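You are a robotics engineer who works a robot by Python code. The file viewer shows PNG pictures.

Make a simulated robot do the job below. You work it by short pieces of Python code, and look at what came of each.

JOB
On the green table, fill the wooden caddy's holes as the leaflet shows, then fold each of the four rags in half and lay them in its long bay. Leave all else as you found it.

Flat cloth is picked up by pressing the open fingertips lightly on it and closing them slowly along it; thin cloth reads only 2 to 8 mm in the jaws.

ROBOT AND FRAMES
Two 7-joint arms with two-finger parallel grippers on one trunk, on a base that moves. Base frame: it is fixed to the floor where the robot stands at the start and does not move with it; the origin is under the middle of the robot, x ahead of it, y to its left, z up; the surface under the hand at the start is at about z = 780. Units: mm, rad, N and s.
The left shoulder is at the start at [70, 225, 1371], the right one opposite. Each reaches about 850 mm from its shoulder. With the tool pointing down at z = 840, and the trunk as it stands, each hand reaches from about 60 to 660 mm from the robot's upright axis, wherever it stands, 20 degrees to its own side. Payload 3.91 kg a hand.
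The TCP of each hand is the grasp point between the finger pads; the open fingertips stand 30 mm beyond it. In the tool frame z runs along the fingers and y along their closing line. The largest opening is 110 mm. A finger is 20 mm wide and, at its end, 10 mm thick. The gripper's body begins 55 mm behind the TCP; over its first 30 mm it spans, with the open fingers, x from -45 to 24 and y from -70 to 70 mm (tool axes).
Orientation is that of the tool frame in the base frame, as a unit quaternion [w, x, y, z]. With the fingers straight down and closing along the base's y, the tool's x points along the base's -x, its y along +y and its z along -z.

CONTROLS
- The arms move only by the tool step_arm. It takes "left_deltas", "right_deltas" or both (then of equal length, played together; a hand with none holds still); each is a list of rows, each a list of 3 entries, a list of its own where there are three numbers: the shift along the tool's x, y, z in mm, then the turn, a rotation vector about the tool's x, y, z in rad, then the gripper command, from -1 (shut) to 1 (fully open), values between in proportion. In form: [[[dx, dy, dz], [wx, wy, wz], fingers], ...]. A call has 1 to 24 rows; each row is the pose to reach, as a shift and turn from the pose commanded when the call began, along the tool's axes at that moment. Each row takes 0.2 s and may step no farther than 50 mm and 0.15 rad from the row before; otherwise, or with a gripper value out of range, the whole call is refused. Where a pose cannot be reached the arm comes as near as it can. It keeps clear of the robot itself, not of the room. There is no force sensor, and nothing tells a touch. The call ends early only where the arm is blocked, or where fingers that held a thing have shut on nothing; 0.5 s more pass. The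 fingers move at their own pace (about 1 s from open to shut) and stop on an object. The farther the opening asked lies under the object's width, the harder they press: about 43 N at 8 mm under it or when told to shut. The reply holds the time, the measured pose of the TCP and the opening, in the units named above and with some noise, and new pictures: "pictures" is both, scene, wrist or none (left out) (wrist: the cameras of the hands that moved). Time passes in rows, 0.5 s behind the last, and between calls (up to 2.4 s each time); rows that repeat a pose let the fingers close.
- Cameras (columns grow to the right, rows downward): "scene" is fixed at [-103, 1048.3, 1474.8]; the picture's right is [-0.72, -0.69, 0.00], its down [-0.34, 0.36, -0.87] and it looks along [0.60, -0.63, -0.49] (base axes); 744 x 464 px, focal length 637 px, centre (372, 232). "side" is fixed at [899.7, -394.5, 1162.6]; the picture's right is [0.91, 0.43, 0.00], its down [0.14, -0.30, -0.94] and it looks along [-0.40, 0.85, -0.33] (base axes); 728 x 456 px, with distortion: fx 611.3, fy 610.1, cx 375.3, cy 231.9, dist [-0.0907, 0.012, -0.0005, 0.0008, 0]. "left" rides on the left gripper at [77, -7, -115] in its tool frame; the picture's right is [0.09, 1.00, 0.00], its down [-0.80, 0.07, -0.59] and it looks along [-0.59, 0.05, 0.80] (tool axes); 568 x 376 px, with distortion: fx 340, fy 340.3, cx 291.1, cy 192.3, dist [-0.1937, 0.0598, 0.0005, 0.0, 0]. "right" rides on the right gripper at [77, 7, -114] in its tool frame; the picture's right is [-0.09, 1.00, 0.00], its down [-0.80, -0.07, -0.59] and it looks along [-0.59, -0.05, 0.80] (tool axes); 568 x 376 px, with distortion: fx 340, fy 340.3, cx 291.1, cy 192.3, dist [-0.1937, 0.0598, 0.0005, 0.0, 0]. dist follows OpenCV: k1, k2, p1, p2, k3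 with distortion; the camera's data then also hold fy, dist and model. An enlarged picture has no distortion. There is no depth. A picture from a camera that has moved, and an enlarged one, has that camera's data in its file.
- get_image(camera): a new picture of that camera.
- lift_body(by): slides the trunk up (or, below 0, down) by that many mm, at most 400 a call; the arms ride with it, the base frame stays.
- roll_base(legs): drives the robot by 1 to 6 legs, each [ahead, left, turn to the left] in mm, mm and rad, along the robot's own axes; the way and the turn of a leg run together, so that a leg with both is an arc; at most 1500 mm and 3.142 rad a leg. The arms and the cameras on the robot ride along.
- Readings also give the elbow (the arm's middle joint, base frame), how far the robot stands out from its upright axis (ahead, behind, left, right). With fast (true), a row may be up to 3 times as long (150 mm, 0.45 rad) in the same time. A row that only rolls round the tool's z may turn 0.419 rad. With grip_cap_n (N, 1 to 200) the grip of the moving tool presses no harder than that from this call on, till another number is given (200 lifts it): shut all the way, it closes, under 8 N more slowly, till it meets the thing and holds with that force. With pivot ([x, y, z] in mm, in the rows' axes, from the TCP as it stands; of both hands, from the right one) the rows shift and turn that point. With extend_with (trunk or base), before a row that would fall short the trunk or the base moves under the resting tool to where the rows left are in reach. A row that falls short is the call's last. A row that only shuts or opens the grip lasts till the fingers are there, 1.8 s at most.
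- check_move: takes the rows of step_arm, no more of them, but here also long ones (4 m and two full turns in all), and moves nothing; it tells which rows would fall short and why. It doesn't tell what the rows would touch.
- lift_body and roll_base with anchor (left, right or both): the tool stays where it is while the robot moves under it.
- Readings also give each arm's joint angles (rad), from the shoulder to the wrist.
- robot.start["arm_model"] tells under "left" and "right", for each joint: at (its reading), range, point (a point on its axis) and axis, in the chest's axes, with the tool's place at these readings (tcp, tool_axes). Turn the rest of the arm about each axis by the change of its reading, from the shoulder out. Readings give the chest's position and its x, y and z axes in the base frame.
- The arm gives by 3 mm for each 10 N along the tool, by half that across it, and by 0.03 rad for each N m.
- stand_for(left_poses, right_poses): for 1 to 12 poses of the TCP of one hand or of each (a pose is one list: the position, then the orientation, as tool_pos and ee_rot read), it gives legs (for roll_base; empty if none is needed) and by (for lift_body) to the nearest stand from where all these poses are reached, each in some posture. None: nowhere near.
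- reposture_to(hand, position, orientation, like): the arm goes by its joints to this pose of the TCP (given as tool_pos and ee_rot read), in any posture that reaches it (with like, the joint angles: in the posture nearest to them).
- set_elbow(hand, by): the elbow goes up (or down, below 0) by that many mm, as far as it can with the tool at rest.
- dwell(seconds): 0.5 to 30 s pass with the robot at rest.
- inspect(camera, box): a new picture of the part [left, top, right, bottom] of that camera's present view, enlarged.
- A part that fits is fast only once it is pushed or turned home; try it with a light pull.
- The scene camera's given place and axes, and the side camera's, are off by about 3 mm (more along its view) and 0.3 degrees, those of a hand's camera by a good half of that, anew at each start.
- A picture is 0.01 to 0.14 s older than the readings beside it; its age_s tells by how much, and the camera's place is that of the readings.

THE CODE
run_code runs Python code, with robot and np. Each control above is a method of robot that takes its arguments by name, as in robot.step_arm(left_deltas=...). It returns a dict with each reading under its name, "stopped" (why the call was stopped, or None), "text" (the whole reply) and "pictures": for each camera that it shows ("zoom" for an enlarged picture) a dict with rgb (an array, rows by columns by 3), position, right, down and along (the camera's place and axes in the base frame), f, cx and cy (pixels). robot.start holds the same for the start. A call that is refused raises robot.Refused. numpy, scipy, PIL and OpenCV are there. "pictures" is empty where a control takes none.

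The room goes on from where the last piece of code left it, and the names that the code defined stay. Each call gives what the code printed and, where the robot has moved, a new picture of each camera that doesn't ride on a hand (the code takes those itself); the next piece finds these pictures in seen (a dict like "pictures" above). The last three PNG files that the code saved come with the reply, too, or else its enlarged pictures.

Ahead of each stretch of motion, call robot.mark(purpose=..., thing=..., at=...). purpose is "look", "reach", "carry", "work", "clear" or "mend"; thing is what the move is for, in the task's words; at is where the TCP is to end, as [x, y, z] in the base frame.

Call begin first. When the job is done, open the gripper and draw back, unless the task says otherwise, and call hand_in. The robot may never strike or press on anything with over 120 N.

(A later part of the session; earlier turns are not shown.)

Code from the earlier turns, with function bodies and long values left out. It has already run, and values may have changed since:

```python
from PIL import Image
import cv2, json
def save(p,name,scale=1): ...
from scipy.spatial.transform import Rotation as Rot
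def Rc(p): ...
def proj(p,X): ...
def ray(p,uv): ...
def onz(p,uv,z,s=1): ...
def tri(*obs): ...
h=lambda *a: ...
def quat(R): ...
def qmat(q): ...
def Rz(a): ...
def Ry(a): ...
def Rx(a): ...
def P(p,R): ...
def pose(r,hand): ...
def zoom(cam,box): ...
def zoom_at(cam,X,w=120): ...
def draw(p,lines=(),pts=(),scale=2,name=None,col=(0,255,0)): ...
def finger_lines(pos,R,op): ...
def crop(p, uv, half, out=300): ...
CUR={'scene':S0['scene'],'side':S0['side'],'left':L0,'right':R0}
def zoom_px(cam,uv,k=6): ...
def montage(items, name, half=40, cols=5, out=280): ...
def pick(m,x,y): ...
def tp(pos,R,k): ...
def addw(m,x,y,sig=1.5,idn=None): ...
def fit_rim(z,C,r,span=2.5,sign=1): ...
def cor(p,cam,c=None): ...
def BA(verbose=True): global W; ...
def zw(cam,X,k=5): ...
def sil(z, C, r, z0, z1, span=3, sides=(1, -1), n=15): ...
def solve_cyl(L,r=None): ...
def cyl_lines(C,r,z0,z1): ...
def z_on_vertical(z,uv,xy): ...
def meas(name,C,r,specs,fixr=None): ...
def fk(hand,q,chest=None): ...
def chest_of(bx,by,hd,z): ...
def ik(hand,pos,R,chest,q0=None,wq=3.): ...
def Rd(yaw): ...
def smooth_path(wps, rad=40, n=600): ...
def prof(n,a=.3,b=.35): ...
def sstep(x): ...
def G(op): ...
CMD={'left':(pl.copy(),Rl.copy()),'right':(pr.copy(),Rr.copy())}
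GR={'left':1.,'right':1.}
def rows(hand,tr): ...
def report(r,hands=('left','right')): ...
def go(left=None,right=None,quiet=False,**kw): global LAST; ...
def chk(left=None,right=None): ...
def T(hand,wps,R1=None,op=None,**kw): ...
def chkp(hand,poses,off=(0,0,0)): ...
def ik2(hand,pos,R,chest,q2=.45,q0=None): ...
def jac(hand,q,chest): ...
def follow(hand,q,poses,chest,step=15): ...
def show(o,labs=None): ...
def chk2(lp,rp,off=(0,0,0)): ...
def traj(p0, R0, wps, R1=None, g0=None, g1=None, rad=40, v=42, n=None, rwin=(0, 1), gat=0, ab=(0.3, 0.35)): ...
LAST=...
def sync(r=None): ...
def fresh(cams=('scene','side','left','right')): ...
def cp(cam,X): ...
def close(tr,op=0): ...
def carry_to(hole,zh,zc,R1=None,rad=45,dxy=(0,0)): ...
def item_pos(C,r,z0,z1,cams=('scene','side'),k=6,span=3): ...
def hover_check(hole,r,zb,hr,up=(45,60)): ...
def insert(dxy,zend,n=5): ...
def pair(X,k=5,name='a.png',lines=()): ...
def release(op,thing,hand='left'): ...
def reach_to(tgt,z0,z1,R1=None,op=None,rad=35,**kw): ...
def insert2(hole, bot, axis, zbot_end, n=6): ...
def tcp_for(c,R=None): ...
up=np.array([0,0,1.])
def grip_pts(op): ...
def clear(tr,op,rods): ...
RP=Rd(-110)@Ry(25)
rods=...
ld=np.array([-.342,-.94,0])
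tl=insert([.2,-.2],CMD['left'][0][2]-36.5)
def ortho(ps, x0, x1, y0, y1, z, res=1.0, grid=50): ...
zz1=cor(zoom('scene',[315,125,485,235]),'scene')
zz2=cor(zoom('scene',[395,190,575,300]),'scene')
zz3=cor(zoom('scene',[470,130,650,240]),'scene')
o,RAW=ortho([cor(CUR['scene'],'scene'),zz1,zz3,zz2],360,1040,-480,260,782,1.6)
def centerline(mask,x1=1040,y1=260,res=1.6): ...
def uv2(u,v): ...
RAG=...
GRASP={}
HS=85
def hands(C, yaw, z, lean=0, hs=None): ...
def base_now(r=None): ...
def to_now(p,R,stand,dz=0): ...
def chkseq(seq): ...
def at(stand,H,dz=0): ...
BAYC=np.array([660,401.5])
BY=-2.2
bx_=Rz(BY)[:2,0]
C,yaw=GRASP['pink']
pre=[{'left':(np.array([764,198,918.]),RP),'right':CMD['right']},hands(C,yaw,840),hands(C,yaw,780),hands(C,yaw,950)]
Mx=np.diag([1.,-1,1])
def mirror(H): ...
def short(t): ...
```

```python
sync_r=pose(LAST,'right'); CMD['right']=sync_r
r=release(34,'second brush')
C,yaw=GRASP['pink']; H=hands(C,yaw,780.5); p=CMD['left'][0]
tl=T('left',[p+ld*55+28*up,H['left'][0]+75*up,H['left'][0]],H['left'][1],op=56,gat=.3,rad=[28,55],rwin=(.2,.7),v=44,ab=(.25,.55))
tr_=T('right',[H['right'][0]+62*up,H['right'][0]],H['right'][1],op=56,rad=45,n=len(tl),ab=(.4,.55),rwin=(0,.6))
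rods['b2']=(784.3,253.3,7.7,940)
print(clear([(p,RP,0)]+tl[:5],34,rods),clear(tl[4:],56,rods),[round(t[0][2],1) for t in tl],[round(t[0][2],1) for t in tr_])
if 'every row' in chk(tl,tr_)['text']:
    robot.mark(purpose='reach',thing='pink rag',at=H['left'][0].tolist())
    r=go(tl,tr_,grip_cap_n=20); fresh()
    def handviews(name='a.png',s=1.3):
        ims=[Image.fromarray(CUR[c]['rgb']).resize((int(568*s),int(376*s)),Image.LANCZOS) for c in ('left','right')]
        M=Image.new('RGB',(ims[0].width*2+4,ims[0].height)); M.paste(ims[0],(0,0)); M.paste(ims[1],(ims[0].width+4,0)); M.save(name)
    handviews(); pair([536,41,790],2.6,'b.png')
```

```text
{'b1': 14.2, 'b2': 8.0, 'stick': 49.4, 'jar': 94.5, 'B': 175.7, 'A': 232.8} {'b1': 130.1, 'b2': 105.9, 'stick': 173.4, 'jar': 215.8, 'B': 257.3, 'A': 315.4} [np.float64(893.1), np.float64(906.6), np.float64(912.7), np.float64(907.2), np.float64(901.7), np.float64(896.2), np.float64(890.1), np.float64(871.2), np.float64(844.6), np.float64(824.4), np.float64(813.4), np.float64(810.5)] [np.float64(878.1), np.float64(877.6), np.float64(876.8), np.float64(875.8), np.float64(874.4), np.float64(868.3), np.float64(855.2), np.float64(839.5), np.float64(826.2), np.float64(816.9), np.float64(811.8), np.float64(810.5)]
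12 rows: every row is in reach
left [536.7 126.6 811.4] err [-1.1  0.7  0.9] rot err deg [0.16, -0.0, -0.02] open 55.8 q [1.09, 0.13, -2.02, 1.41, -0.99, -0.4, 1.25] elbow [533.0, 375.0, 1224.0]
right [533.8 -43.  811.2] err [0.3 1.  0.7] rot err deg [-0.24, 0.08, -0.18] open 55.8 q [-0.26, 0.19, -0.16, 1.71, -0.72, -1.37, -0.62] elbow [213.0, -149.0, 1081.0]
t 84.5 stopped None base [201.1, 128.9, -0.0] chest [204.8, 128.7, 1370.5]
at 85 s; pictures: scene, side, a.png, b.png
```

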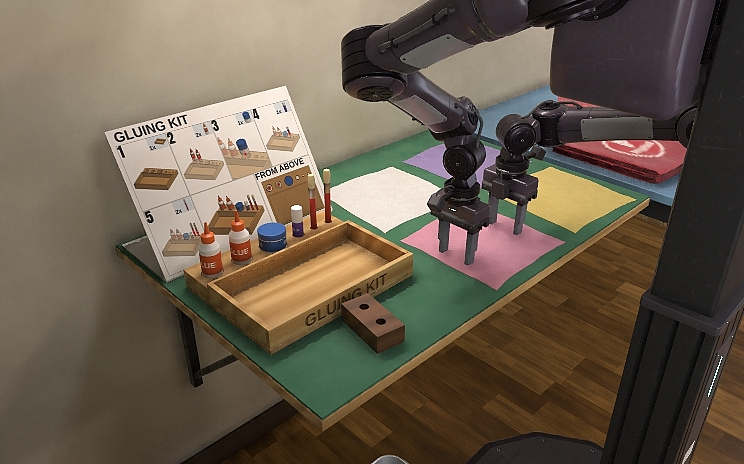

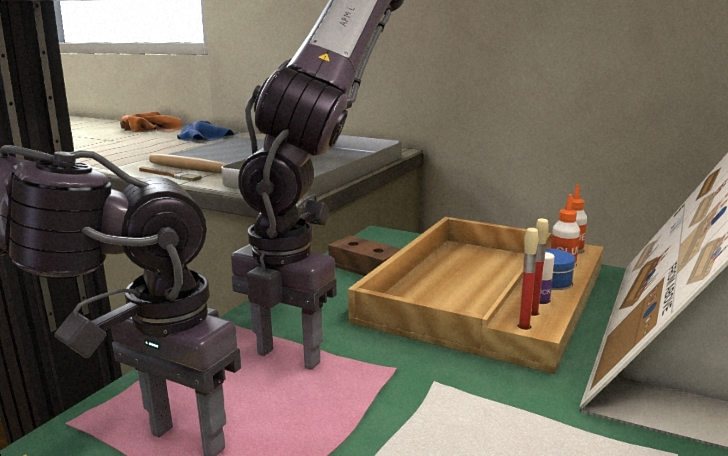

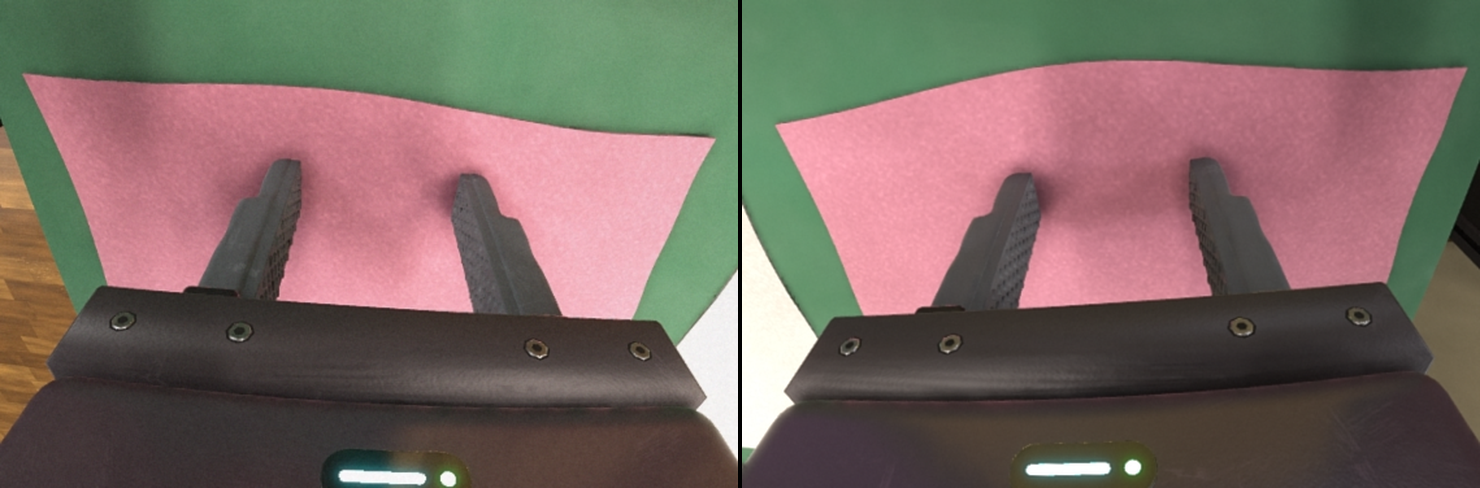

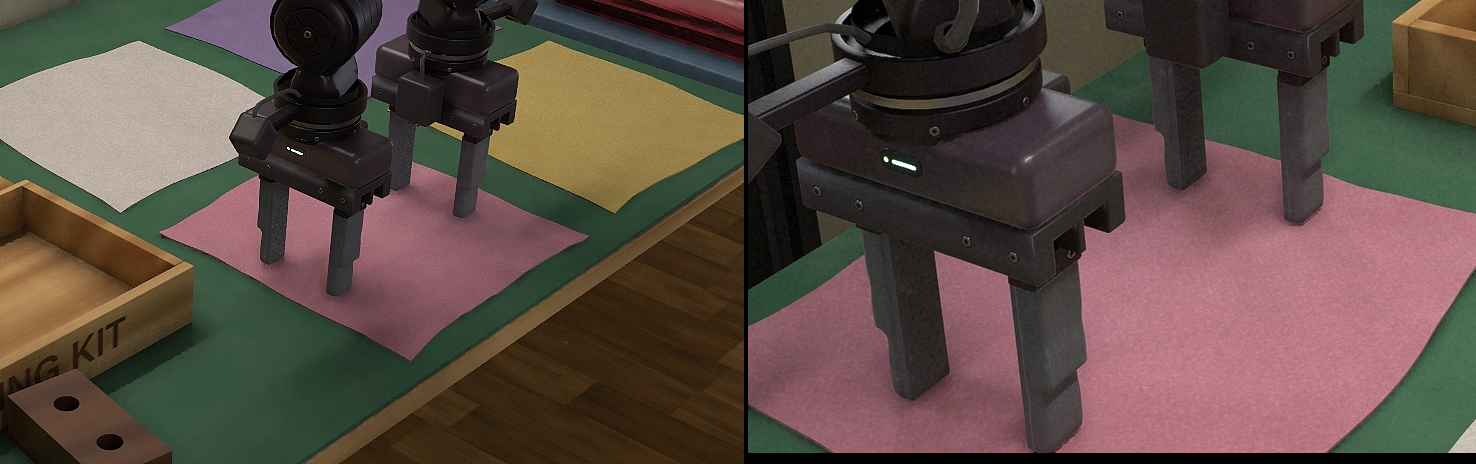

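```python
def tipviews(name='a.png'):
    ims=[]
    for hd in ('left','right'):
        p,R=pose(LAST,hd); ims.append(draw(zw('side',p+30*R[:,2]+[0,0,8],6),scale=1)); ims.append(draw(zw(hd,p+30*R[:,2],2.6),scale=1.22))
    M=Image.new('RGB',(1430,920))
    for i,im in enumerate(ims): M.paste(im,((i%2)*732,(i//2)*460))
    M.save(name)
tipviews()
```

```text
at 85 s; pictures: a.png
```

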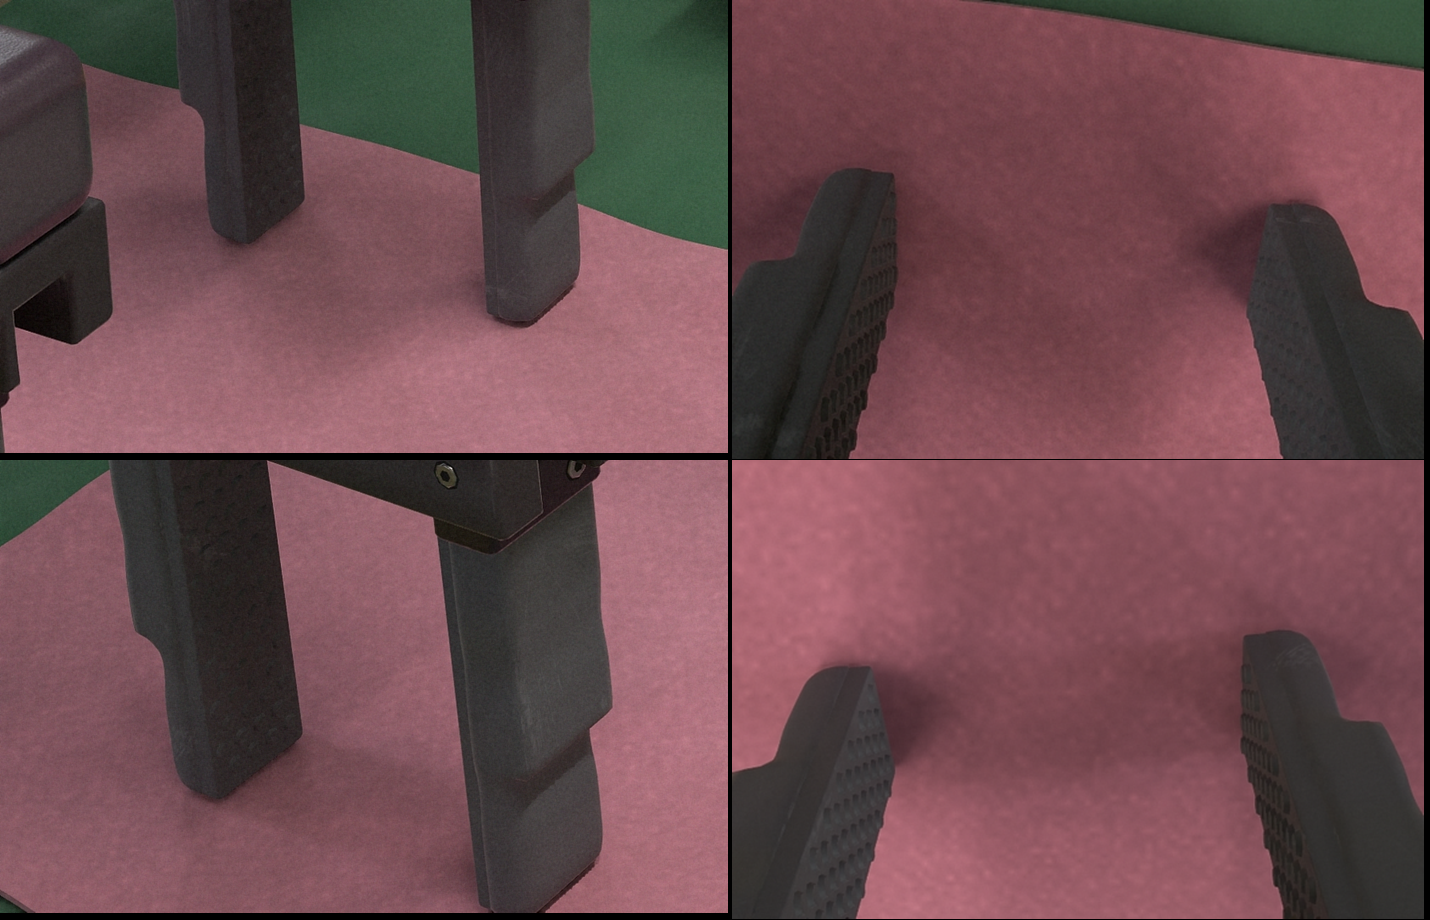

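```python
def pinch_rows(hd,dz,op0=56,ops=(49,42,35,28,21,14,7,0,0)):
    p,R=CMD[hd]; out=[(p-dz*up,R,G(op0))]
    for i,o in enumerate(ops): out.append((p-(dz+0.03*(i+1))*up,R,G(o)))
    return out
robot.mark(purpose='work',thing='pink rag',at=(CMD['left'][0]-1.3*up).tolist())
r=go(pinch_rows('left',1.1),pinch_rows('right',1.1)); fresh(); handviews(); pair([536,41,790],2.6,'b.png'); tipviews('c.png')
```

```text
left [538.  125.2 811.5] err [ 0.2 -0.7  2.4] rot err deg [-0.33, -0.16, 0.15] open 3.0 q [1.09, 0.13, -2.02, 1.41, -0.98, -0.4, 1.25] elbow [533.0, 376.0, 1224.0]
right [533.9 -42.2 811.1] err [0.4 1.8 2. ] rot err deg [0.32, -0.0, 0.31] open 2.9 q [-0.26, 0.19, -0.16, 1.71, -0.74, -1.36, -0.63] elbow [213.0, -148.0, 1081.0]
t 89.5 stopped None base [201.1, 128.9, -0.0] chest [204.2, 129.1, 1370.5]
at 90 s; pictures: scene, side, a.png, b.png, c.png
```

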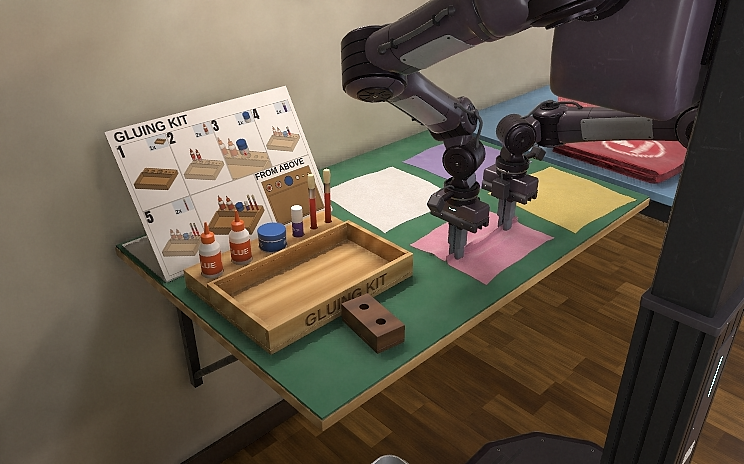

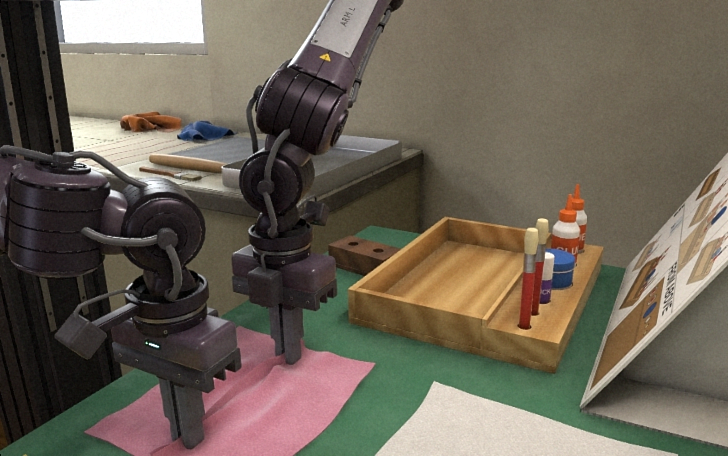

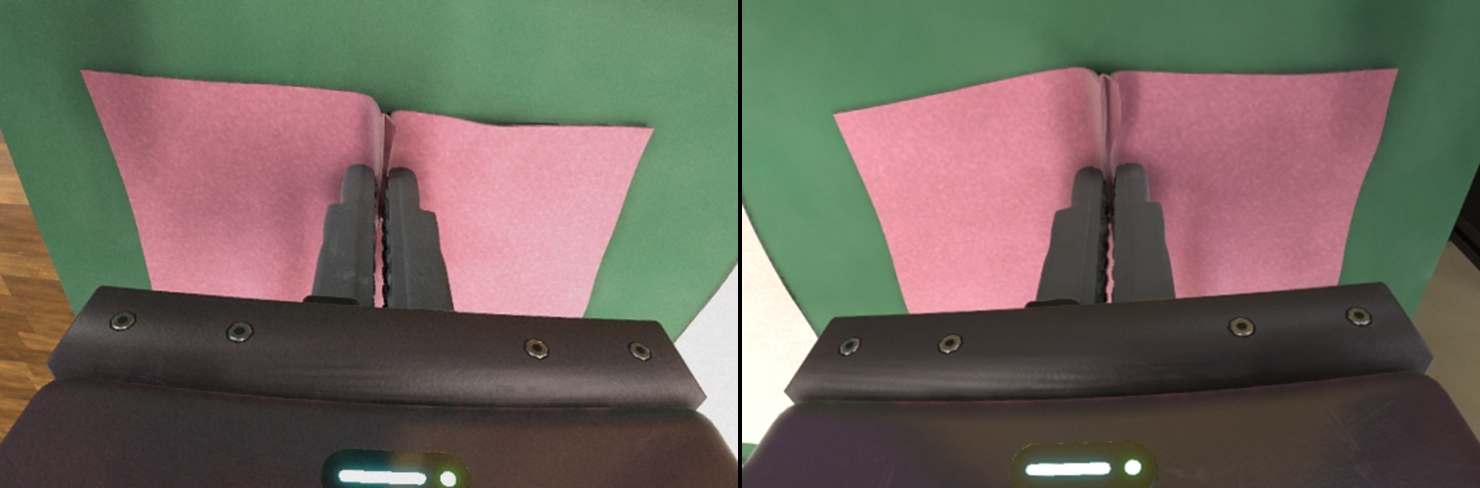

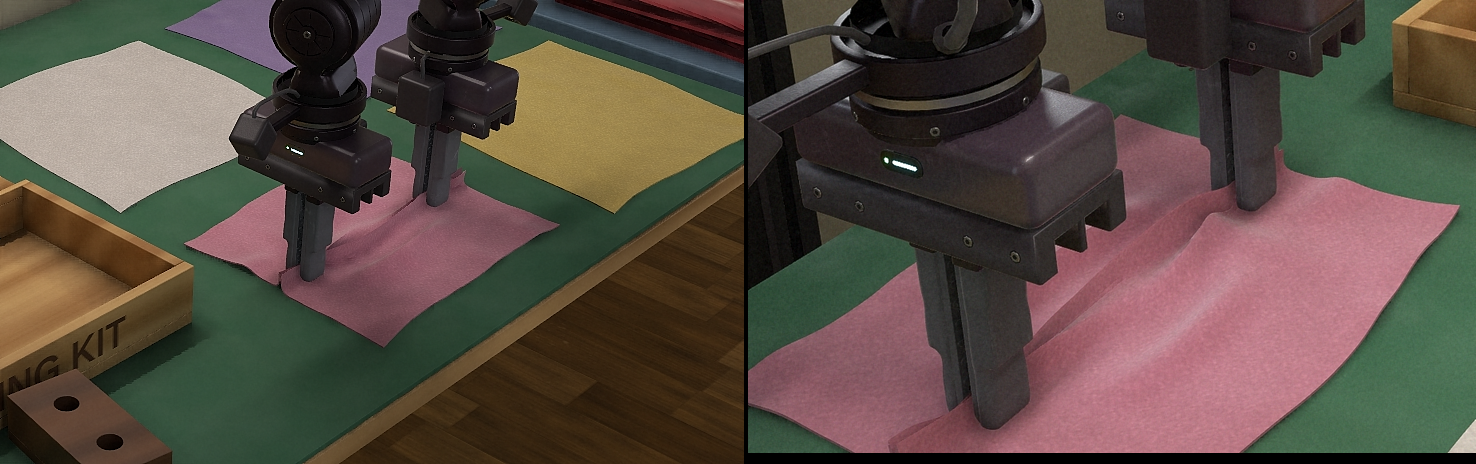

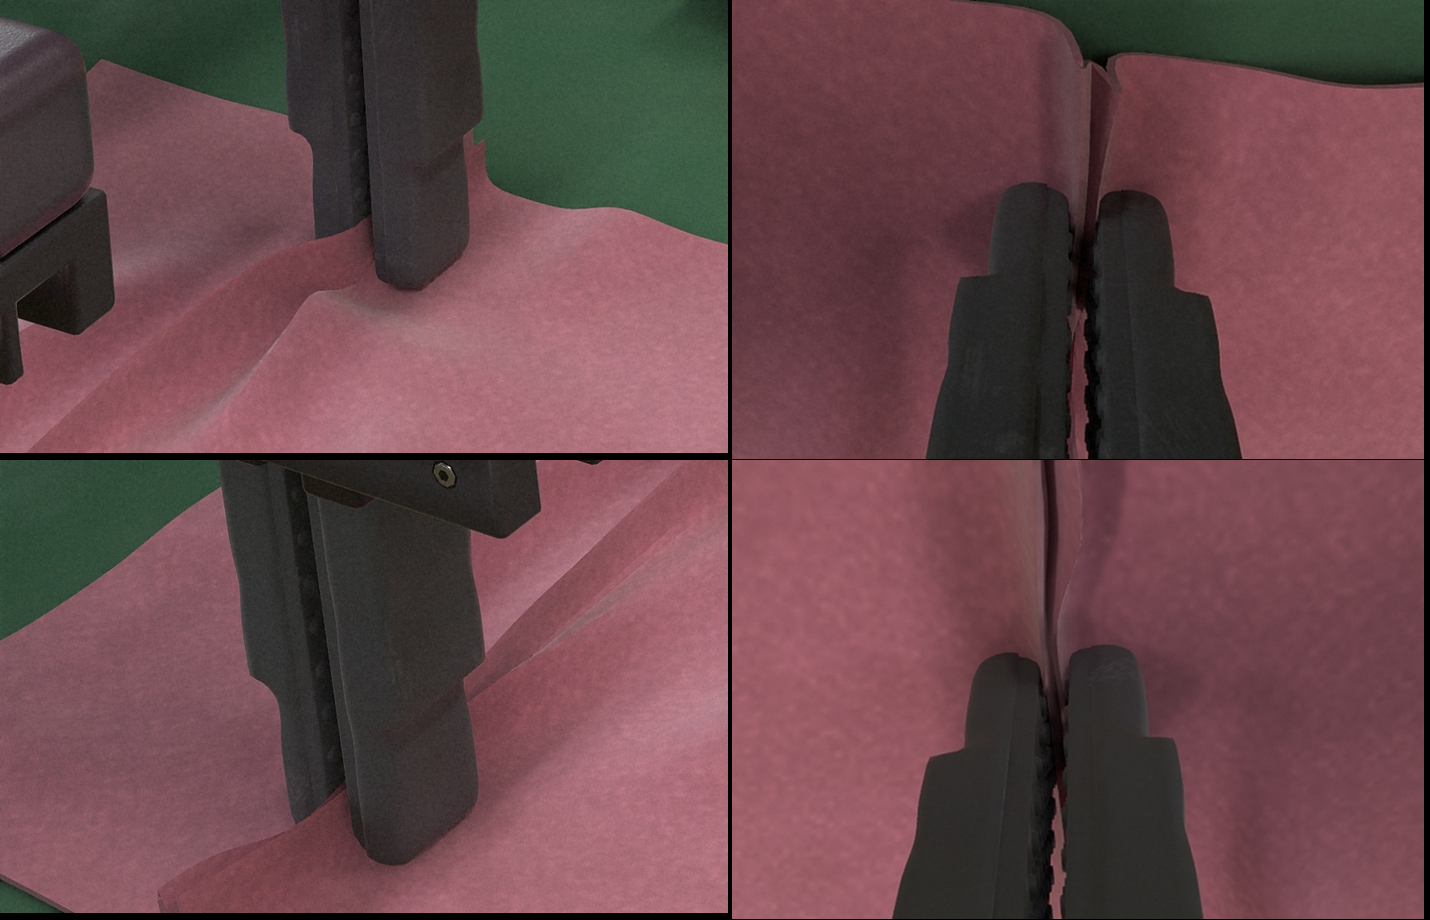

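```python
def traj2(wps,yaw0,yaw1,lean0=0,lean1=0,op0=None,op1=None,gat=0,rad=40,v=40,n=None,rwin=(0,1),lwin=(0,1),ab=(.3,.35),hs0=None,hs1=None):
    # path of the midpoint between the two fingertips; both hands stay rigid to it
    pts,Ln=smooth_path(wps,rad); pr_=np.r_[0,prof(200,.25,.25)]; e=lambda t,w:np.interp((t-w[0])/(w[1]-w[0]),np.linspace(0,1,201),pr_)
    hs0=hs0 or HS; hs1=hs1 or hs0
    H0=hands(wps[0][:2],yaw0,wps[0][2],lean0,hs0)
    def mk(n):
        out={'left':[],'right':[]}
        for i,x in enumerate(prof(n,*ab)):
            t=(i+1)/n; p=np.array([np.interp(x,np.linspace(0,1,len(pts)),pts[:,k]) for k in range(3)])
            H=hands(p[:2],yaw0+(yaw1-yaw0)*e(t,rwin),p[2],lean0+(lean1-lean0)*e(t,lwin),hs0+(hs1-hs0)*e(t,rwin))
            for hd in out:
                # fade out any difference between the present command and the ideal start pose
                dp=CMD[hd][0]-H0[hd][0]; dr=Rot.from_matrix(CMD[hd][1]@H0[hd][1].T).as_rotvec(); f=1-sstep(t/.8)
                g0=GR[hd] if op0 is None else G(op0); g1=g0 if op1 is None else G(op1)
                out[hd].append((H[hd][0]+f*dp,Rot.from_rotvec(f*dr).as_matrix()@H[hd][1],g1 if t>=gat else g0))
        return out['left'],out['right']
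    if n: return mk(n)
    for n in range(2,60):
        o=mk(n); ok=True
        for hd,tr in zip(('left','right'),o):
            pp=[CMD[hd]]+[(a,b) for a,b,_ in tr]
            ok&=all(np.linalg.norm(b[0]-a[0])<=v and Rot.from_matrix(a[1].T@b[1]).magnitude()<=.12 for a,b in zip(pp,pp[1:]))
        if ok: return o
def mid():
    a=CMD['left'][0]+30*CMD['left'][1][:,2]; b=CMD['right'][0]+30*CMD['right'][1][:,2]; d=a-b
    return (a+b)/2,np.degrees(np.arctan2(d[1],d[0]))-90
def leg_to(stand,r=None):
    bx,by,bh=base_now(r); D=Rz(-bh)[:2,:2]@np.array([stand[0]-bx,stand[1]-by]); th=np.radians(stand[2]-bh)
    if abs(th)<1e-4: return [float(D[0]),float(D[1]),0.]
    V=np.array([[np.sin(th),-(1-np.cos(th))],[1-np.cos(th),np.sin(th)]])/th; v=np.linalg.solve(V,D); return [float(v[0]),float(v[1]),float(th)]
BST=(290,100,33)
m,y0=mid(); print(m,y0,leg_to(BST))
for cx,cy,yw in ((601,110,-25),(610,100,-30),(620,90,-20)):
    tl,tr_=traj2([m,m+120*up,[cx,cy,952]],y0,yw,rad=50,v=32,rwin=(.4,1))
    ends=[{'left':a[:2],'right':b[:2]} for a,b in list(zip(tl,tr_))[2::3]+[(tl[-1],tr_[-1])]]
    bay=[at(BST,hands(BAYC+70*bx_,BY,925)),at(BST,hands(BAYC+72*bx_,BY,890)),at(BST,hands(BAYC-40*bx_,BY,798,15)),at(BST,hands(BAYC-40*bx_,BY,870,0))]
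    print(len(tl),short(chkseq(ends+bay)),'after roll',Rz(33)@(np.array([cx,cy,0])-[201,129,0])+[290,100,0])
# base outline
zb=cor(zoom('scene',[440,380,660,464]),'scene'); o,_=ortho([zb],-100,550,-220,480,255,1.2); o=np.ascontiguousarray(o); cv2.circle(o,(int((480-129)*1.2),int((550-201)*1.2)),int(280*1.2),(0,255,0),1); Image.fromarray(o).save('a.png')
```

```text
[535.6  40.9 779.1] -1.4429135118233773 [78.1061475637339, -53.697997430336756, 0.5759586531581288]
11 every row is in reach after roll [635.8 301.9   0. ]
11 every row is in reach after roll [648.8 298.4   0. ]
11 every row is in reach after roll [662.6 295.5   0. ]
at 90 s; pictures: scene, side, a.png
```

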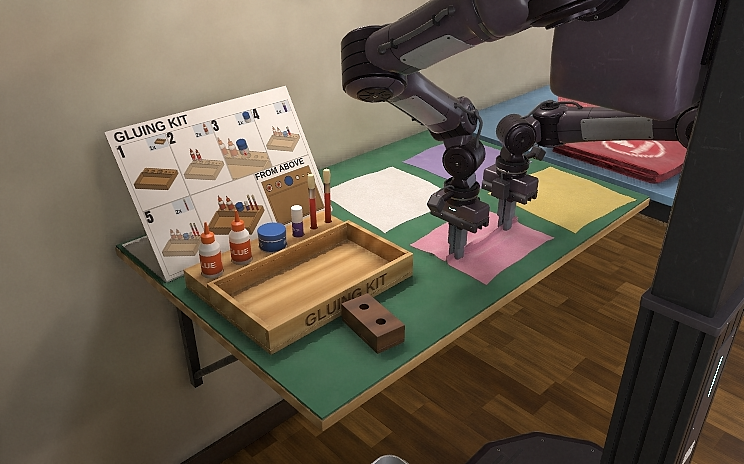

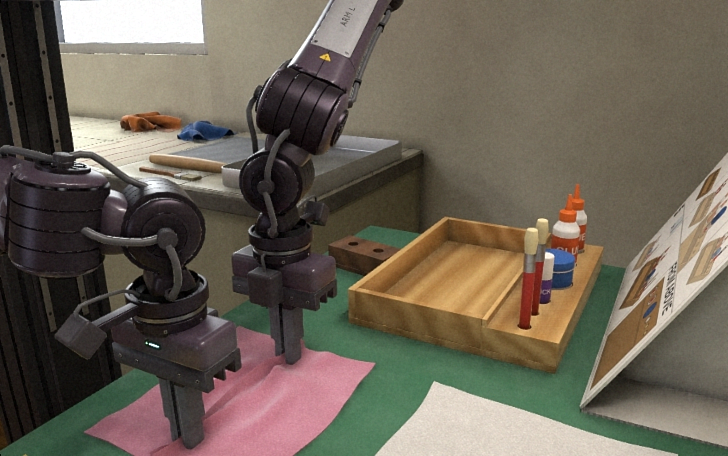

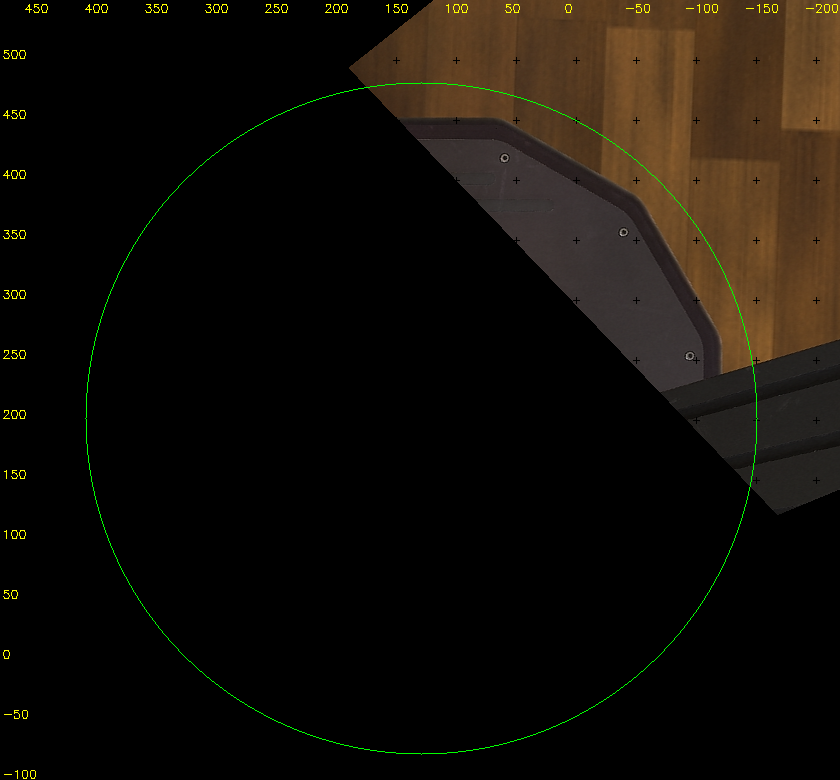

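```python
BST=(290,110,33)
tl,tr_=traj2([m,m+120*up,[603,112,952]],y0,-28,rad=50,v=30,rwin=(.4,1))
if 'every row' in chk(tl,tr_)['text']:
    robot.mark(purpose='work',thing='pink rag',at=tl[-1][0].tolist())
    r=go(tl,tr_); fresh(); handviews(); pair([603,112,900],2.2,'b.png')
```

```text
12 rows: every row is in reach
left [642.3 187.2 982.2] err [-0.6  0.1  0.2] rot err deg [0.06, -0.1, 0.1] open 3.0 q [1.48, 0.37, -1.87, 1.65, -1.25, -0.11, 0.79] elbow [556.0, 445.0, 1340.0]
right [563.7  39.4 982.6] err [0.6 2.5 0.6] rot err deg [-0.06, 0.1, 0.26] open 2.9 q [-0.13, 0.09, -0.46, 2.07, 0.08, -1.92, -0.69] elbow [251.0, -115.0, 1071.0]
t 93.2 stopped None base [201.1, 128.9, -0.0] chest [206.0, 129.9, 1369.9]
at 94 s; pictures: scene, side, a.png, b.png
```

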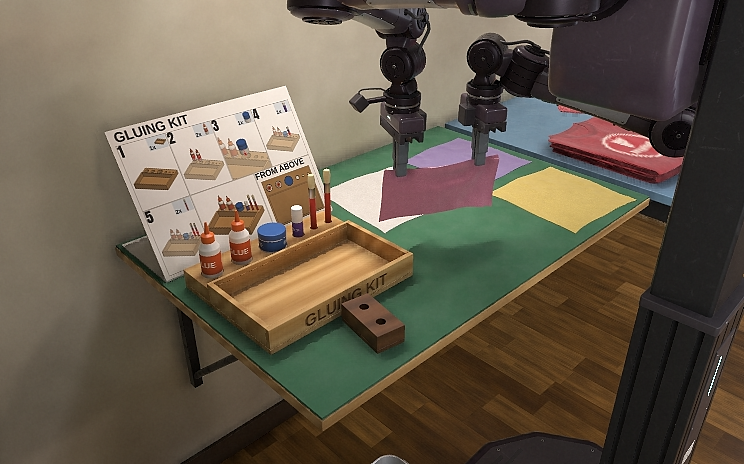

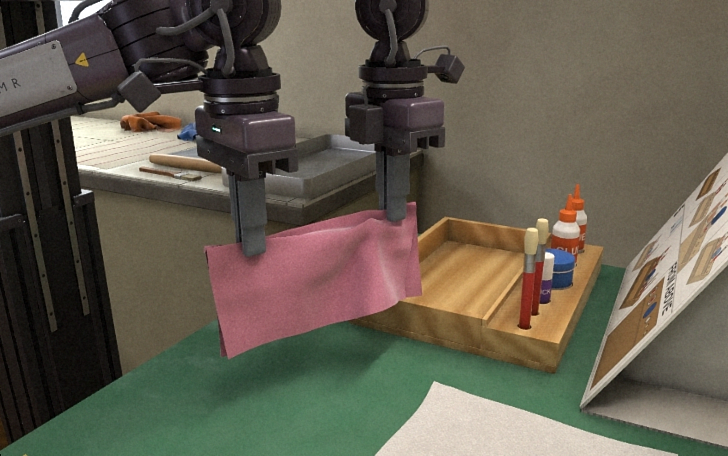

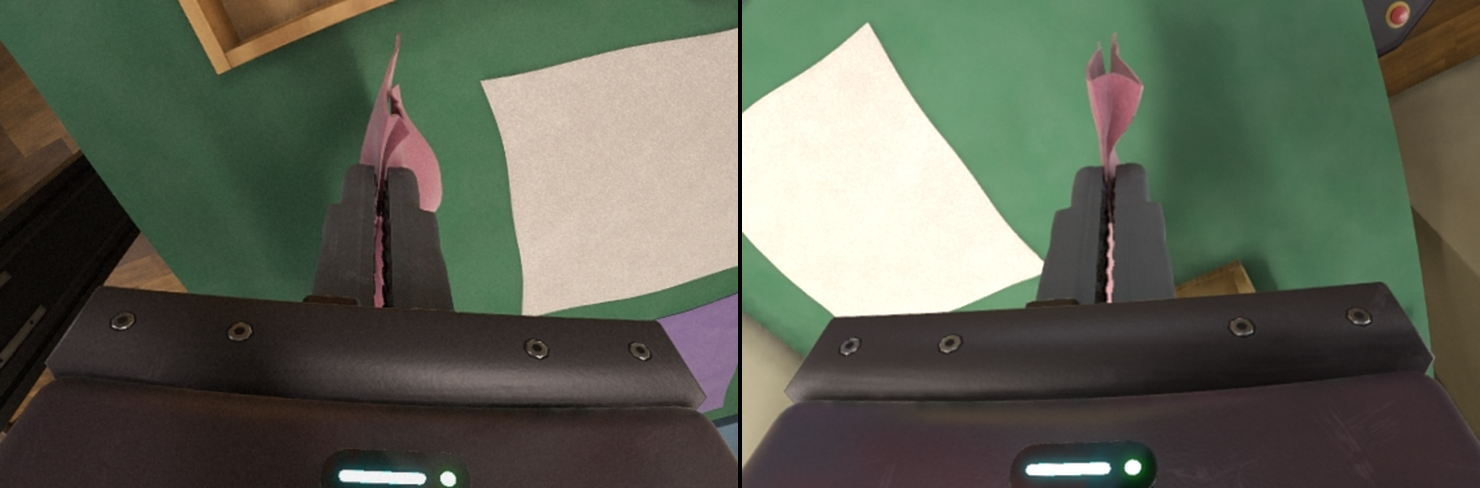

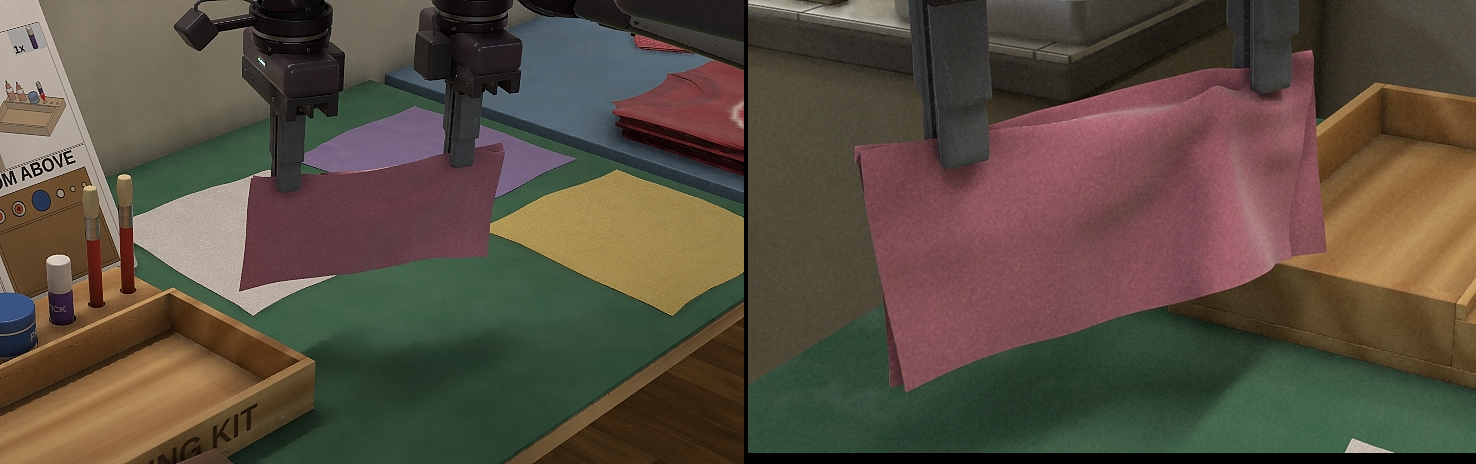

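```python
def on_plane(z,uv,P0,n):
    o,d=ray(z,uv); return o+d*((np.array(P0)-o)@n)/(d@n)
zs_=zw('side',[603,112,900],2.2); m,y0=mid(); nn=Rz(y0)[:,0]
for uv in ((906,390),(890,388),(1326,252),(1100,315),(862,146),(1313,52)): print(on_plane(zs_,(uv[0]-748,uv[1]),m,nn))
def roll_to(stand,purpose,thing):
    global LAST
    b0=base_now(); Q=Rz(stand[2]-b0[2]); endp=Q@(CMD['left'][0]-[b0[0],b0[1],0])+[stand[0],stand[1],0]
    robot.mark(purpose=purpose,thing=thing,at=endp.tolist())
    err={hd:(pose(LAST,hd)[0]-CMD[hd][0]) for hd in CMD}
    r=robot.roll_base(legs=[leg_to(stand)]); LAST=r; b1=base_now(); Q=Rz(b1[2]-b0[2])
    for hd in CMD: CMD[hd]=(Q@(CMD[hd][0]-[b0[0],b0[1],0])+[b1[0],b1[1],0],Q@CMD[hd][1])
    if r['stopped']: print('STOPPED',r['text'])
    report(r); return r
r=roll_to(BST,'carry','pink rag'); fresh(); handviews()
```

```text
[548.5   9.6 848.8]
[545.1   3.2 852.5]
[664.8 228.2 846.5]
[596.2  99.3 854. ]
[544.3   1.6 967.6]
[658.8 217.  964.3]
left [626.1 398.6 982.8] err [-0.8 -0.9  0.8] rot err deg [0.01, -0.16, 0.1] open 3.0 q [1.48, 0.37, -1.86, 1.65, -1.25, -0.11, 0.78] elbow [414.0, 569.0, 1339.0]
right [641.2 231.6 982.2] err [-0.6  1.4  0.2] rot err deg [-0.08, 0.08, 0.27] open 2.9 q [-0.13, 0.1, -0.46, 2.07, 0.08, -1.92, -0.69] elbow [464.0, -68.0, 1071.0]
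t 95.8 stopped None base [288.1, 110.1, 0.576] chest [292.0, 112.4, 1369.9]
at 96 s; pictures: scene, side, a.png
```

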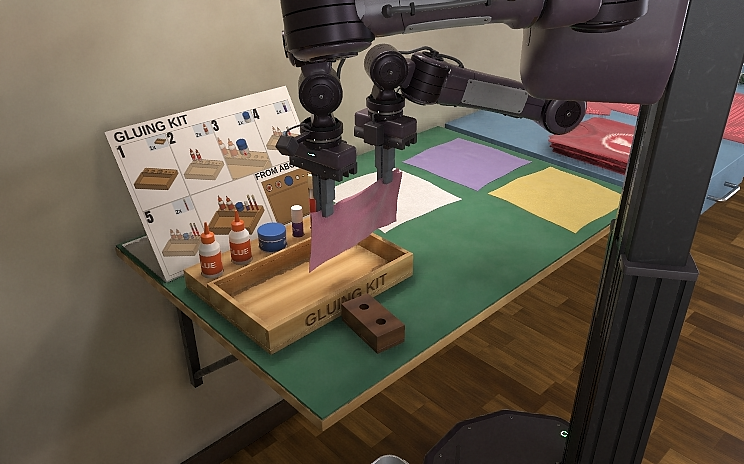

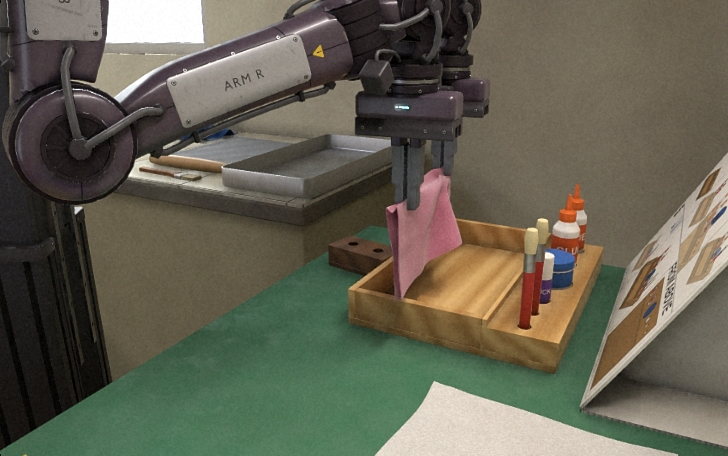

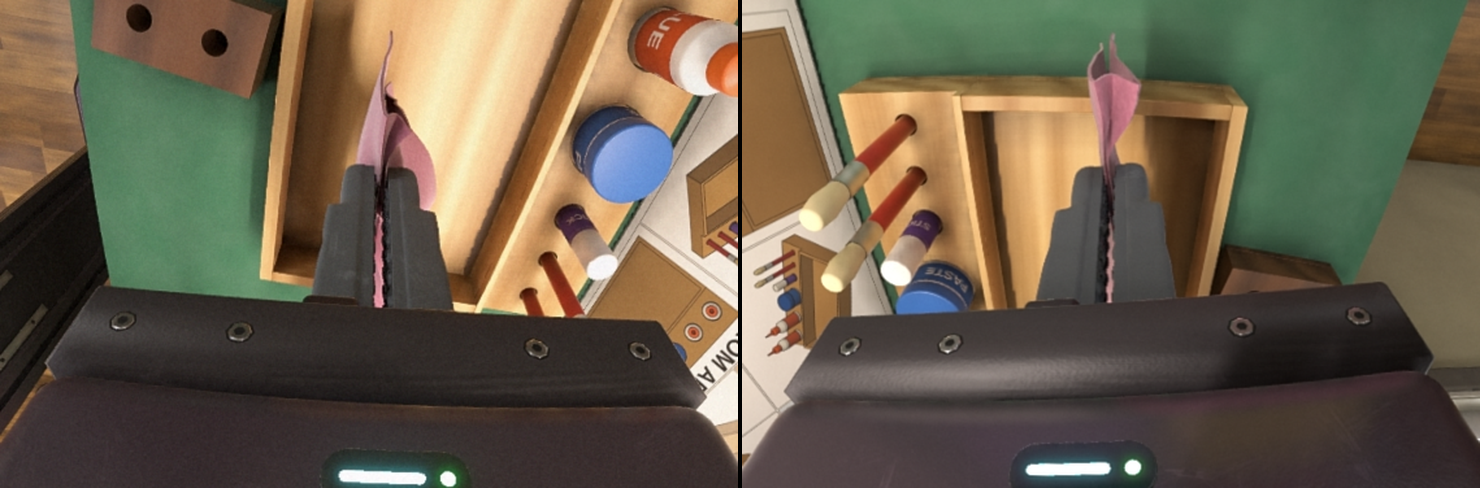

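```python
def U(u,z,w=0): return np.r_[BAYC+u*bx_+w*np.array([-bx_[1],bx_[0]]),z]
def lay_rows(floor,Lh,uend,ustart=67,zend=7,lean=15,w=0,n2=12):
    m,y0=mid(); zt=floor+Lh
    a=traj2([m,U(ustart,max(m[2]-8,zt+25),w),U(ustart,zt+8,w)],y0,BY,rad=38,v=30,rwin=(0,.8),ab=(.4,.3))
    keep=dict(CMD); CMD['left']=a[0][-1][:2]; CMD['right']=a[1][-1][:2]
    span=ustart-uend; hgt=Lh-zend
    b=traj2([U(ustart,zt+8,w),U(ustart-2,zt,w),U(ustart-.22*span,zt-.13*hgt,w),U(ustart-.62*span,zt-.55*hgt,w),U(uend,floor+zend,w)],BY,BY,0,lean,rad=20,n=n2,lwin=(.3,1),ab=(.15,.3))
    CMD.update(keep); return a[0]+b[0],a[1]+b[1]
tl,tr_=lay_rows(790,102,-42)
print(clear(tl,3,rods),clear(tr_,3,rods)); print(np.array([((a[0]+30*a[1][:,2])+(b[0]+30*b[1][:,2]))/2 for a,b in zip(tl,tr_)]).T)
if 'every row' in chk(tl,tr_)['text']:
    robot.mark(purpose='carry',thing='pink rag',at=tl[-1][0].tolist())
    r=go(tl,tr_); fresh(); handviews(); pair([660,400,810],2.6,'b.png')
```

```text
{'b1': 136.4, 'b2': 160.5, 'stick': 119.6, 'jar': 73.8, 'B': 28.2, 'A': 36.2} {'b1': 24.2, 'b2': 38.3, 'stick': 46.4, 'jar': 74.5, 'B': 102.4, 'A': 164.5}
[[639.1 652.3 670.7 690.4 709.9 724.2 726.9 727.  724.3 713.2 700.6 689.  677.7 666.4 655.4 644.7 634.1 625.1 619.6 618. ]
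 [319.2 331.1 347.8 365.7 383.5 396.4 398.9 398.9 399.  399.5 399.9 400.4 400.8 401.3 401.7 402.1 402.5 402.8 403.1 403.1]
 [951.6 950.5 948.9 947.2 943.6 926.4 906.3 900.  894.3 885.4 876.7 866.8 856.5 846.1 835.4 824.5 813.6 804.3 798.6 797. ]]
20 rows: every row is in reach
left [613.2 488.1 825.8] err [-0.3 -0.2 -0.2] rot err deg [-0.11, -0.03, -0.1] open 3.0 q [1.22, 0.56, -2.08, 1.45, -0.58, -0.28, 0.2] elbow [350.0, 592.0, 1270.0]
right [606.5 321.1 825.5] err [-0.5  2.6 -0.5] rot err deg [-0.22, 0.21, 0.21] open 2.9 q [0.16, 0.14, -1.06, 1.46, 0.39, -1.44, -0.3] elbow [532.0, -29.0, 1076.0]
t 101.2 stopped None base [288.3, 110.0, 0.576] chest [292.7, 114.0, 1369.4]
at 101 s; pictures: scene, side, a.png, b.png
```

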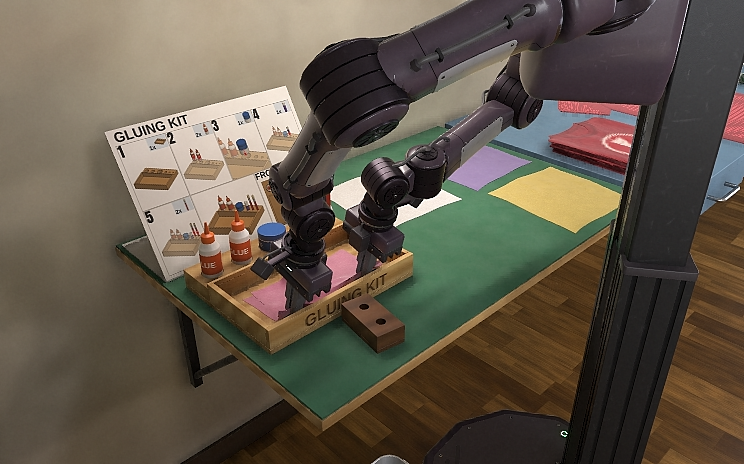

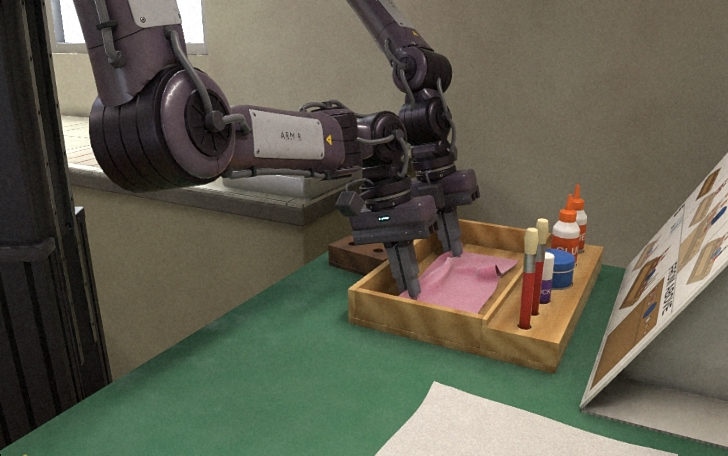

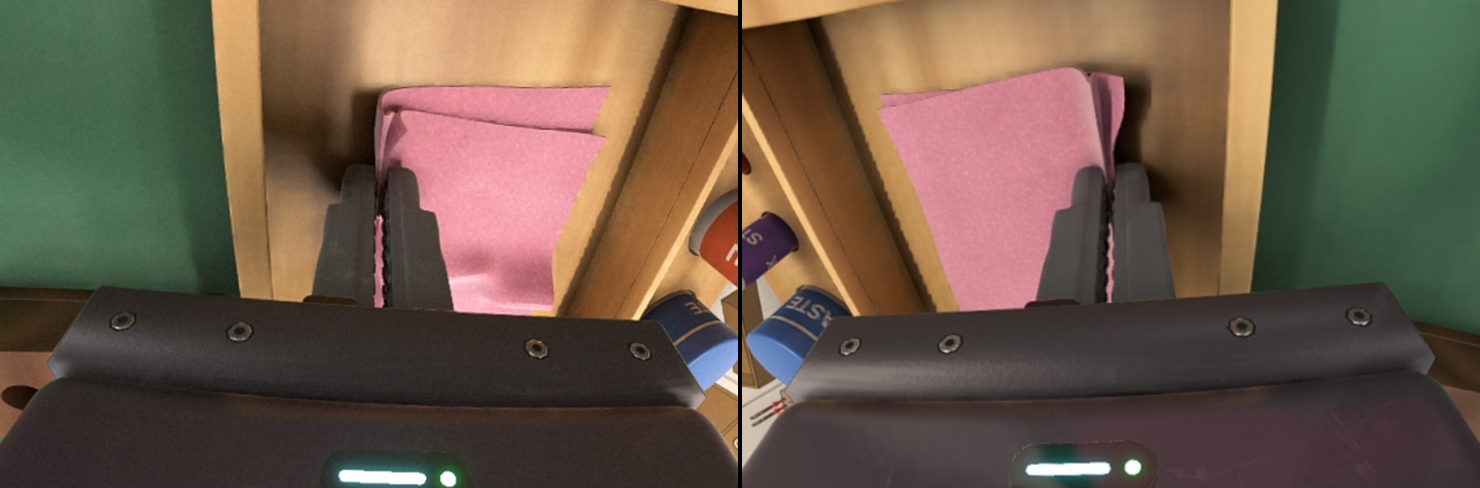

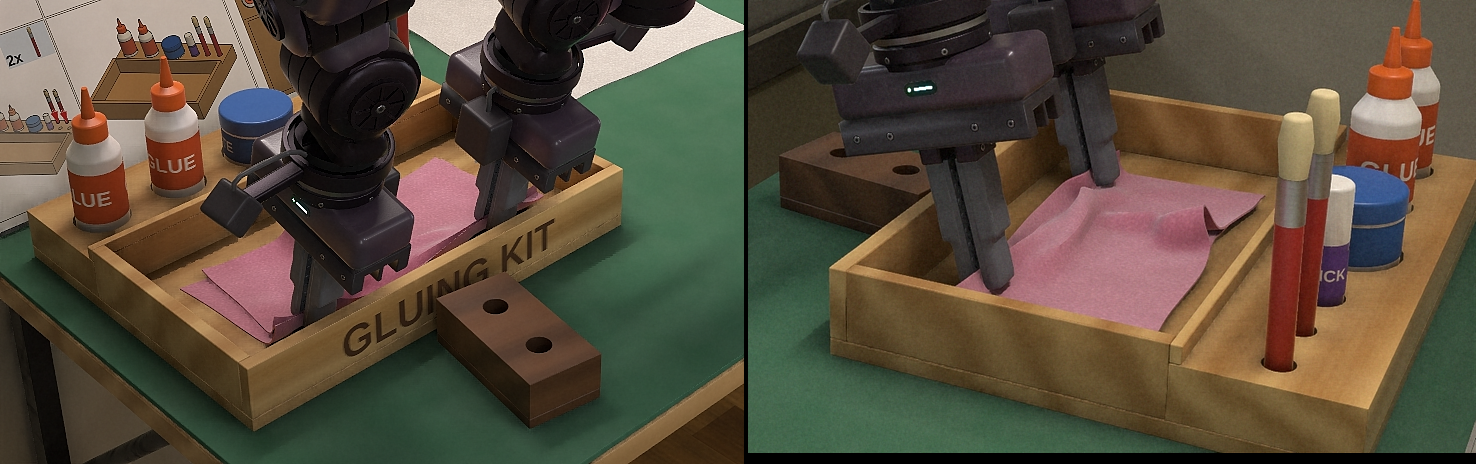

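```python
def release2(op,thing):
    robot.mark(purpose='clear',thing=thing,at=CMD['left'][0].tolist())
    return go([(*CMD['left'],G(op))],[(*CMD['right'],G(op))])
r=release2(20,'pink rag'); fresh(); handviews(); pair([660,400,810],3.4,'b.png')
```

```text
left [615.  486.7 826.3] err [ 1.5 -1.6  0.3] rot err deg [-0.11, -0.03, -0.1] open 20.0 q [1.22, 0.56, -2.07, 1.44, -0.59, -0.28, 0.2] elbow [351.0, 591.0, 1270.0]
right [606.5 319.6 826.2] err [-0.5  1.1  0.2] rot err deg [-0.22, 0.21, 0.21] open 19.8 q [0.16, 0.14, -1.06, 1.47, 0.39, -1.44, -0.3] elbow [532.0, -30.0, 1076.0]
t 102.7 stopped None base [288.3, 110.0, 0.576] chest [292.8, 113.8, 1369.4]
at 103 s; pictures: scene, side, a.png, b.png
```

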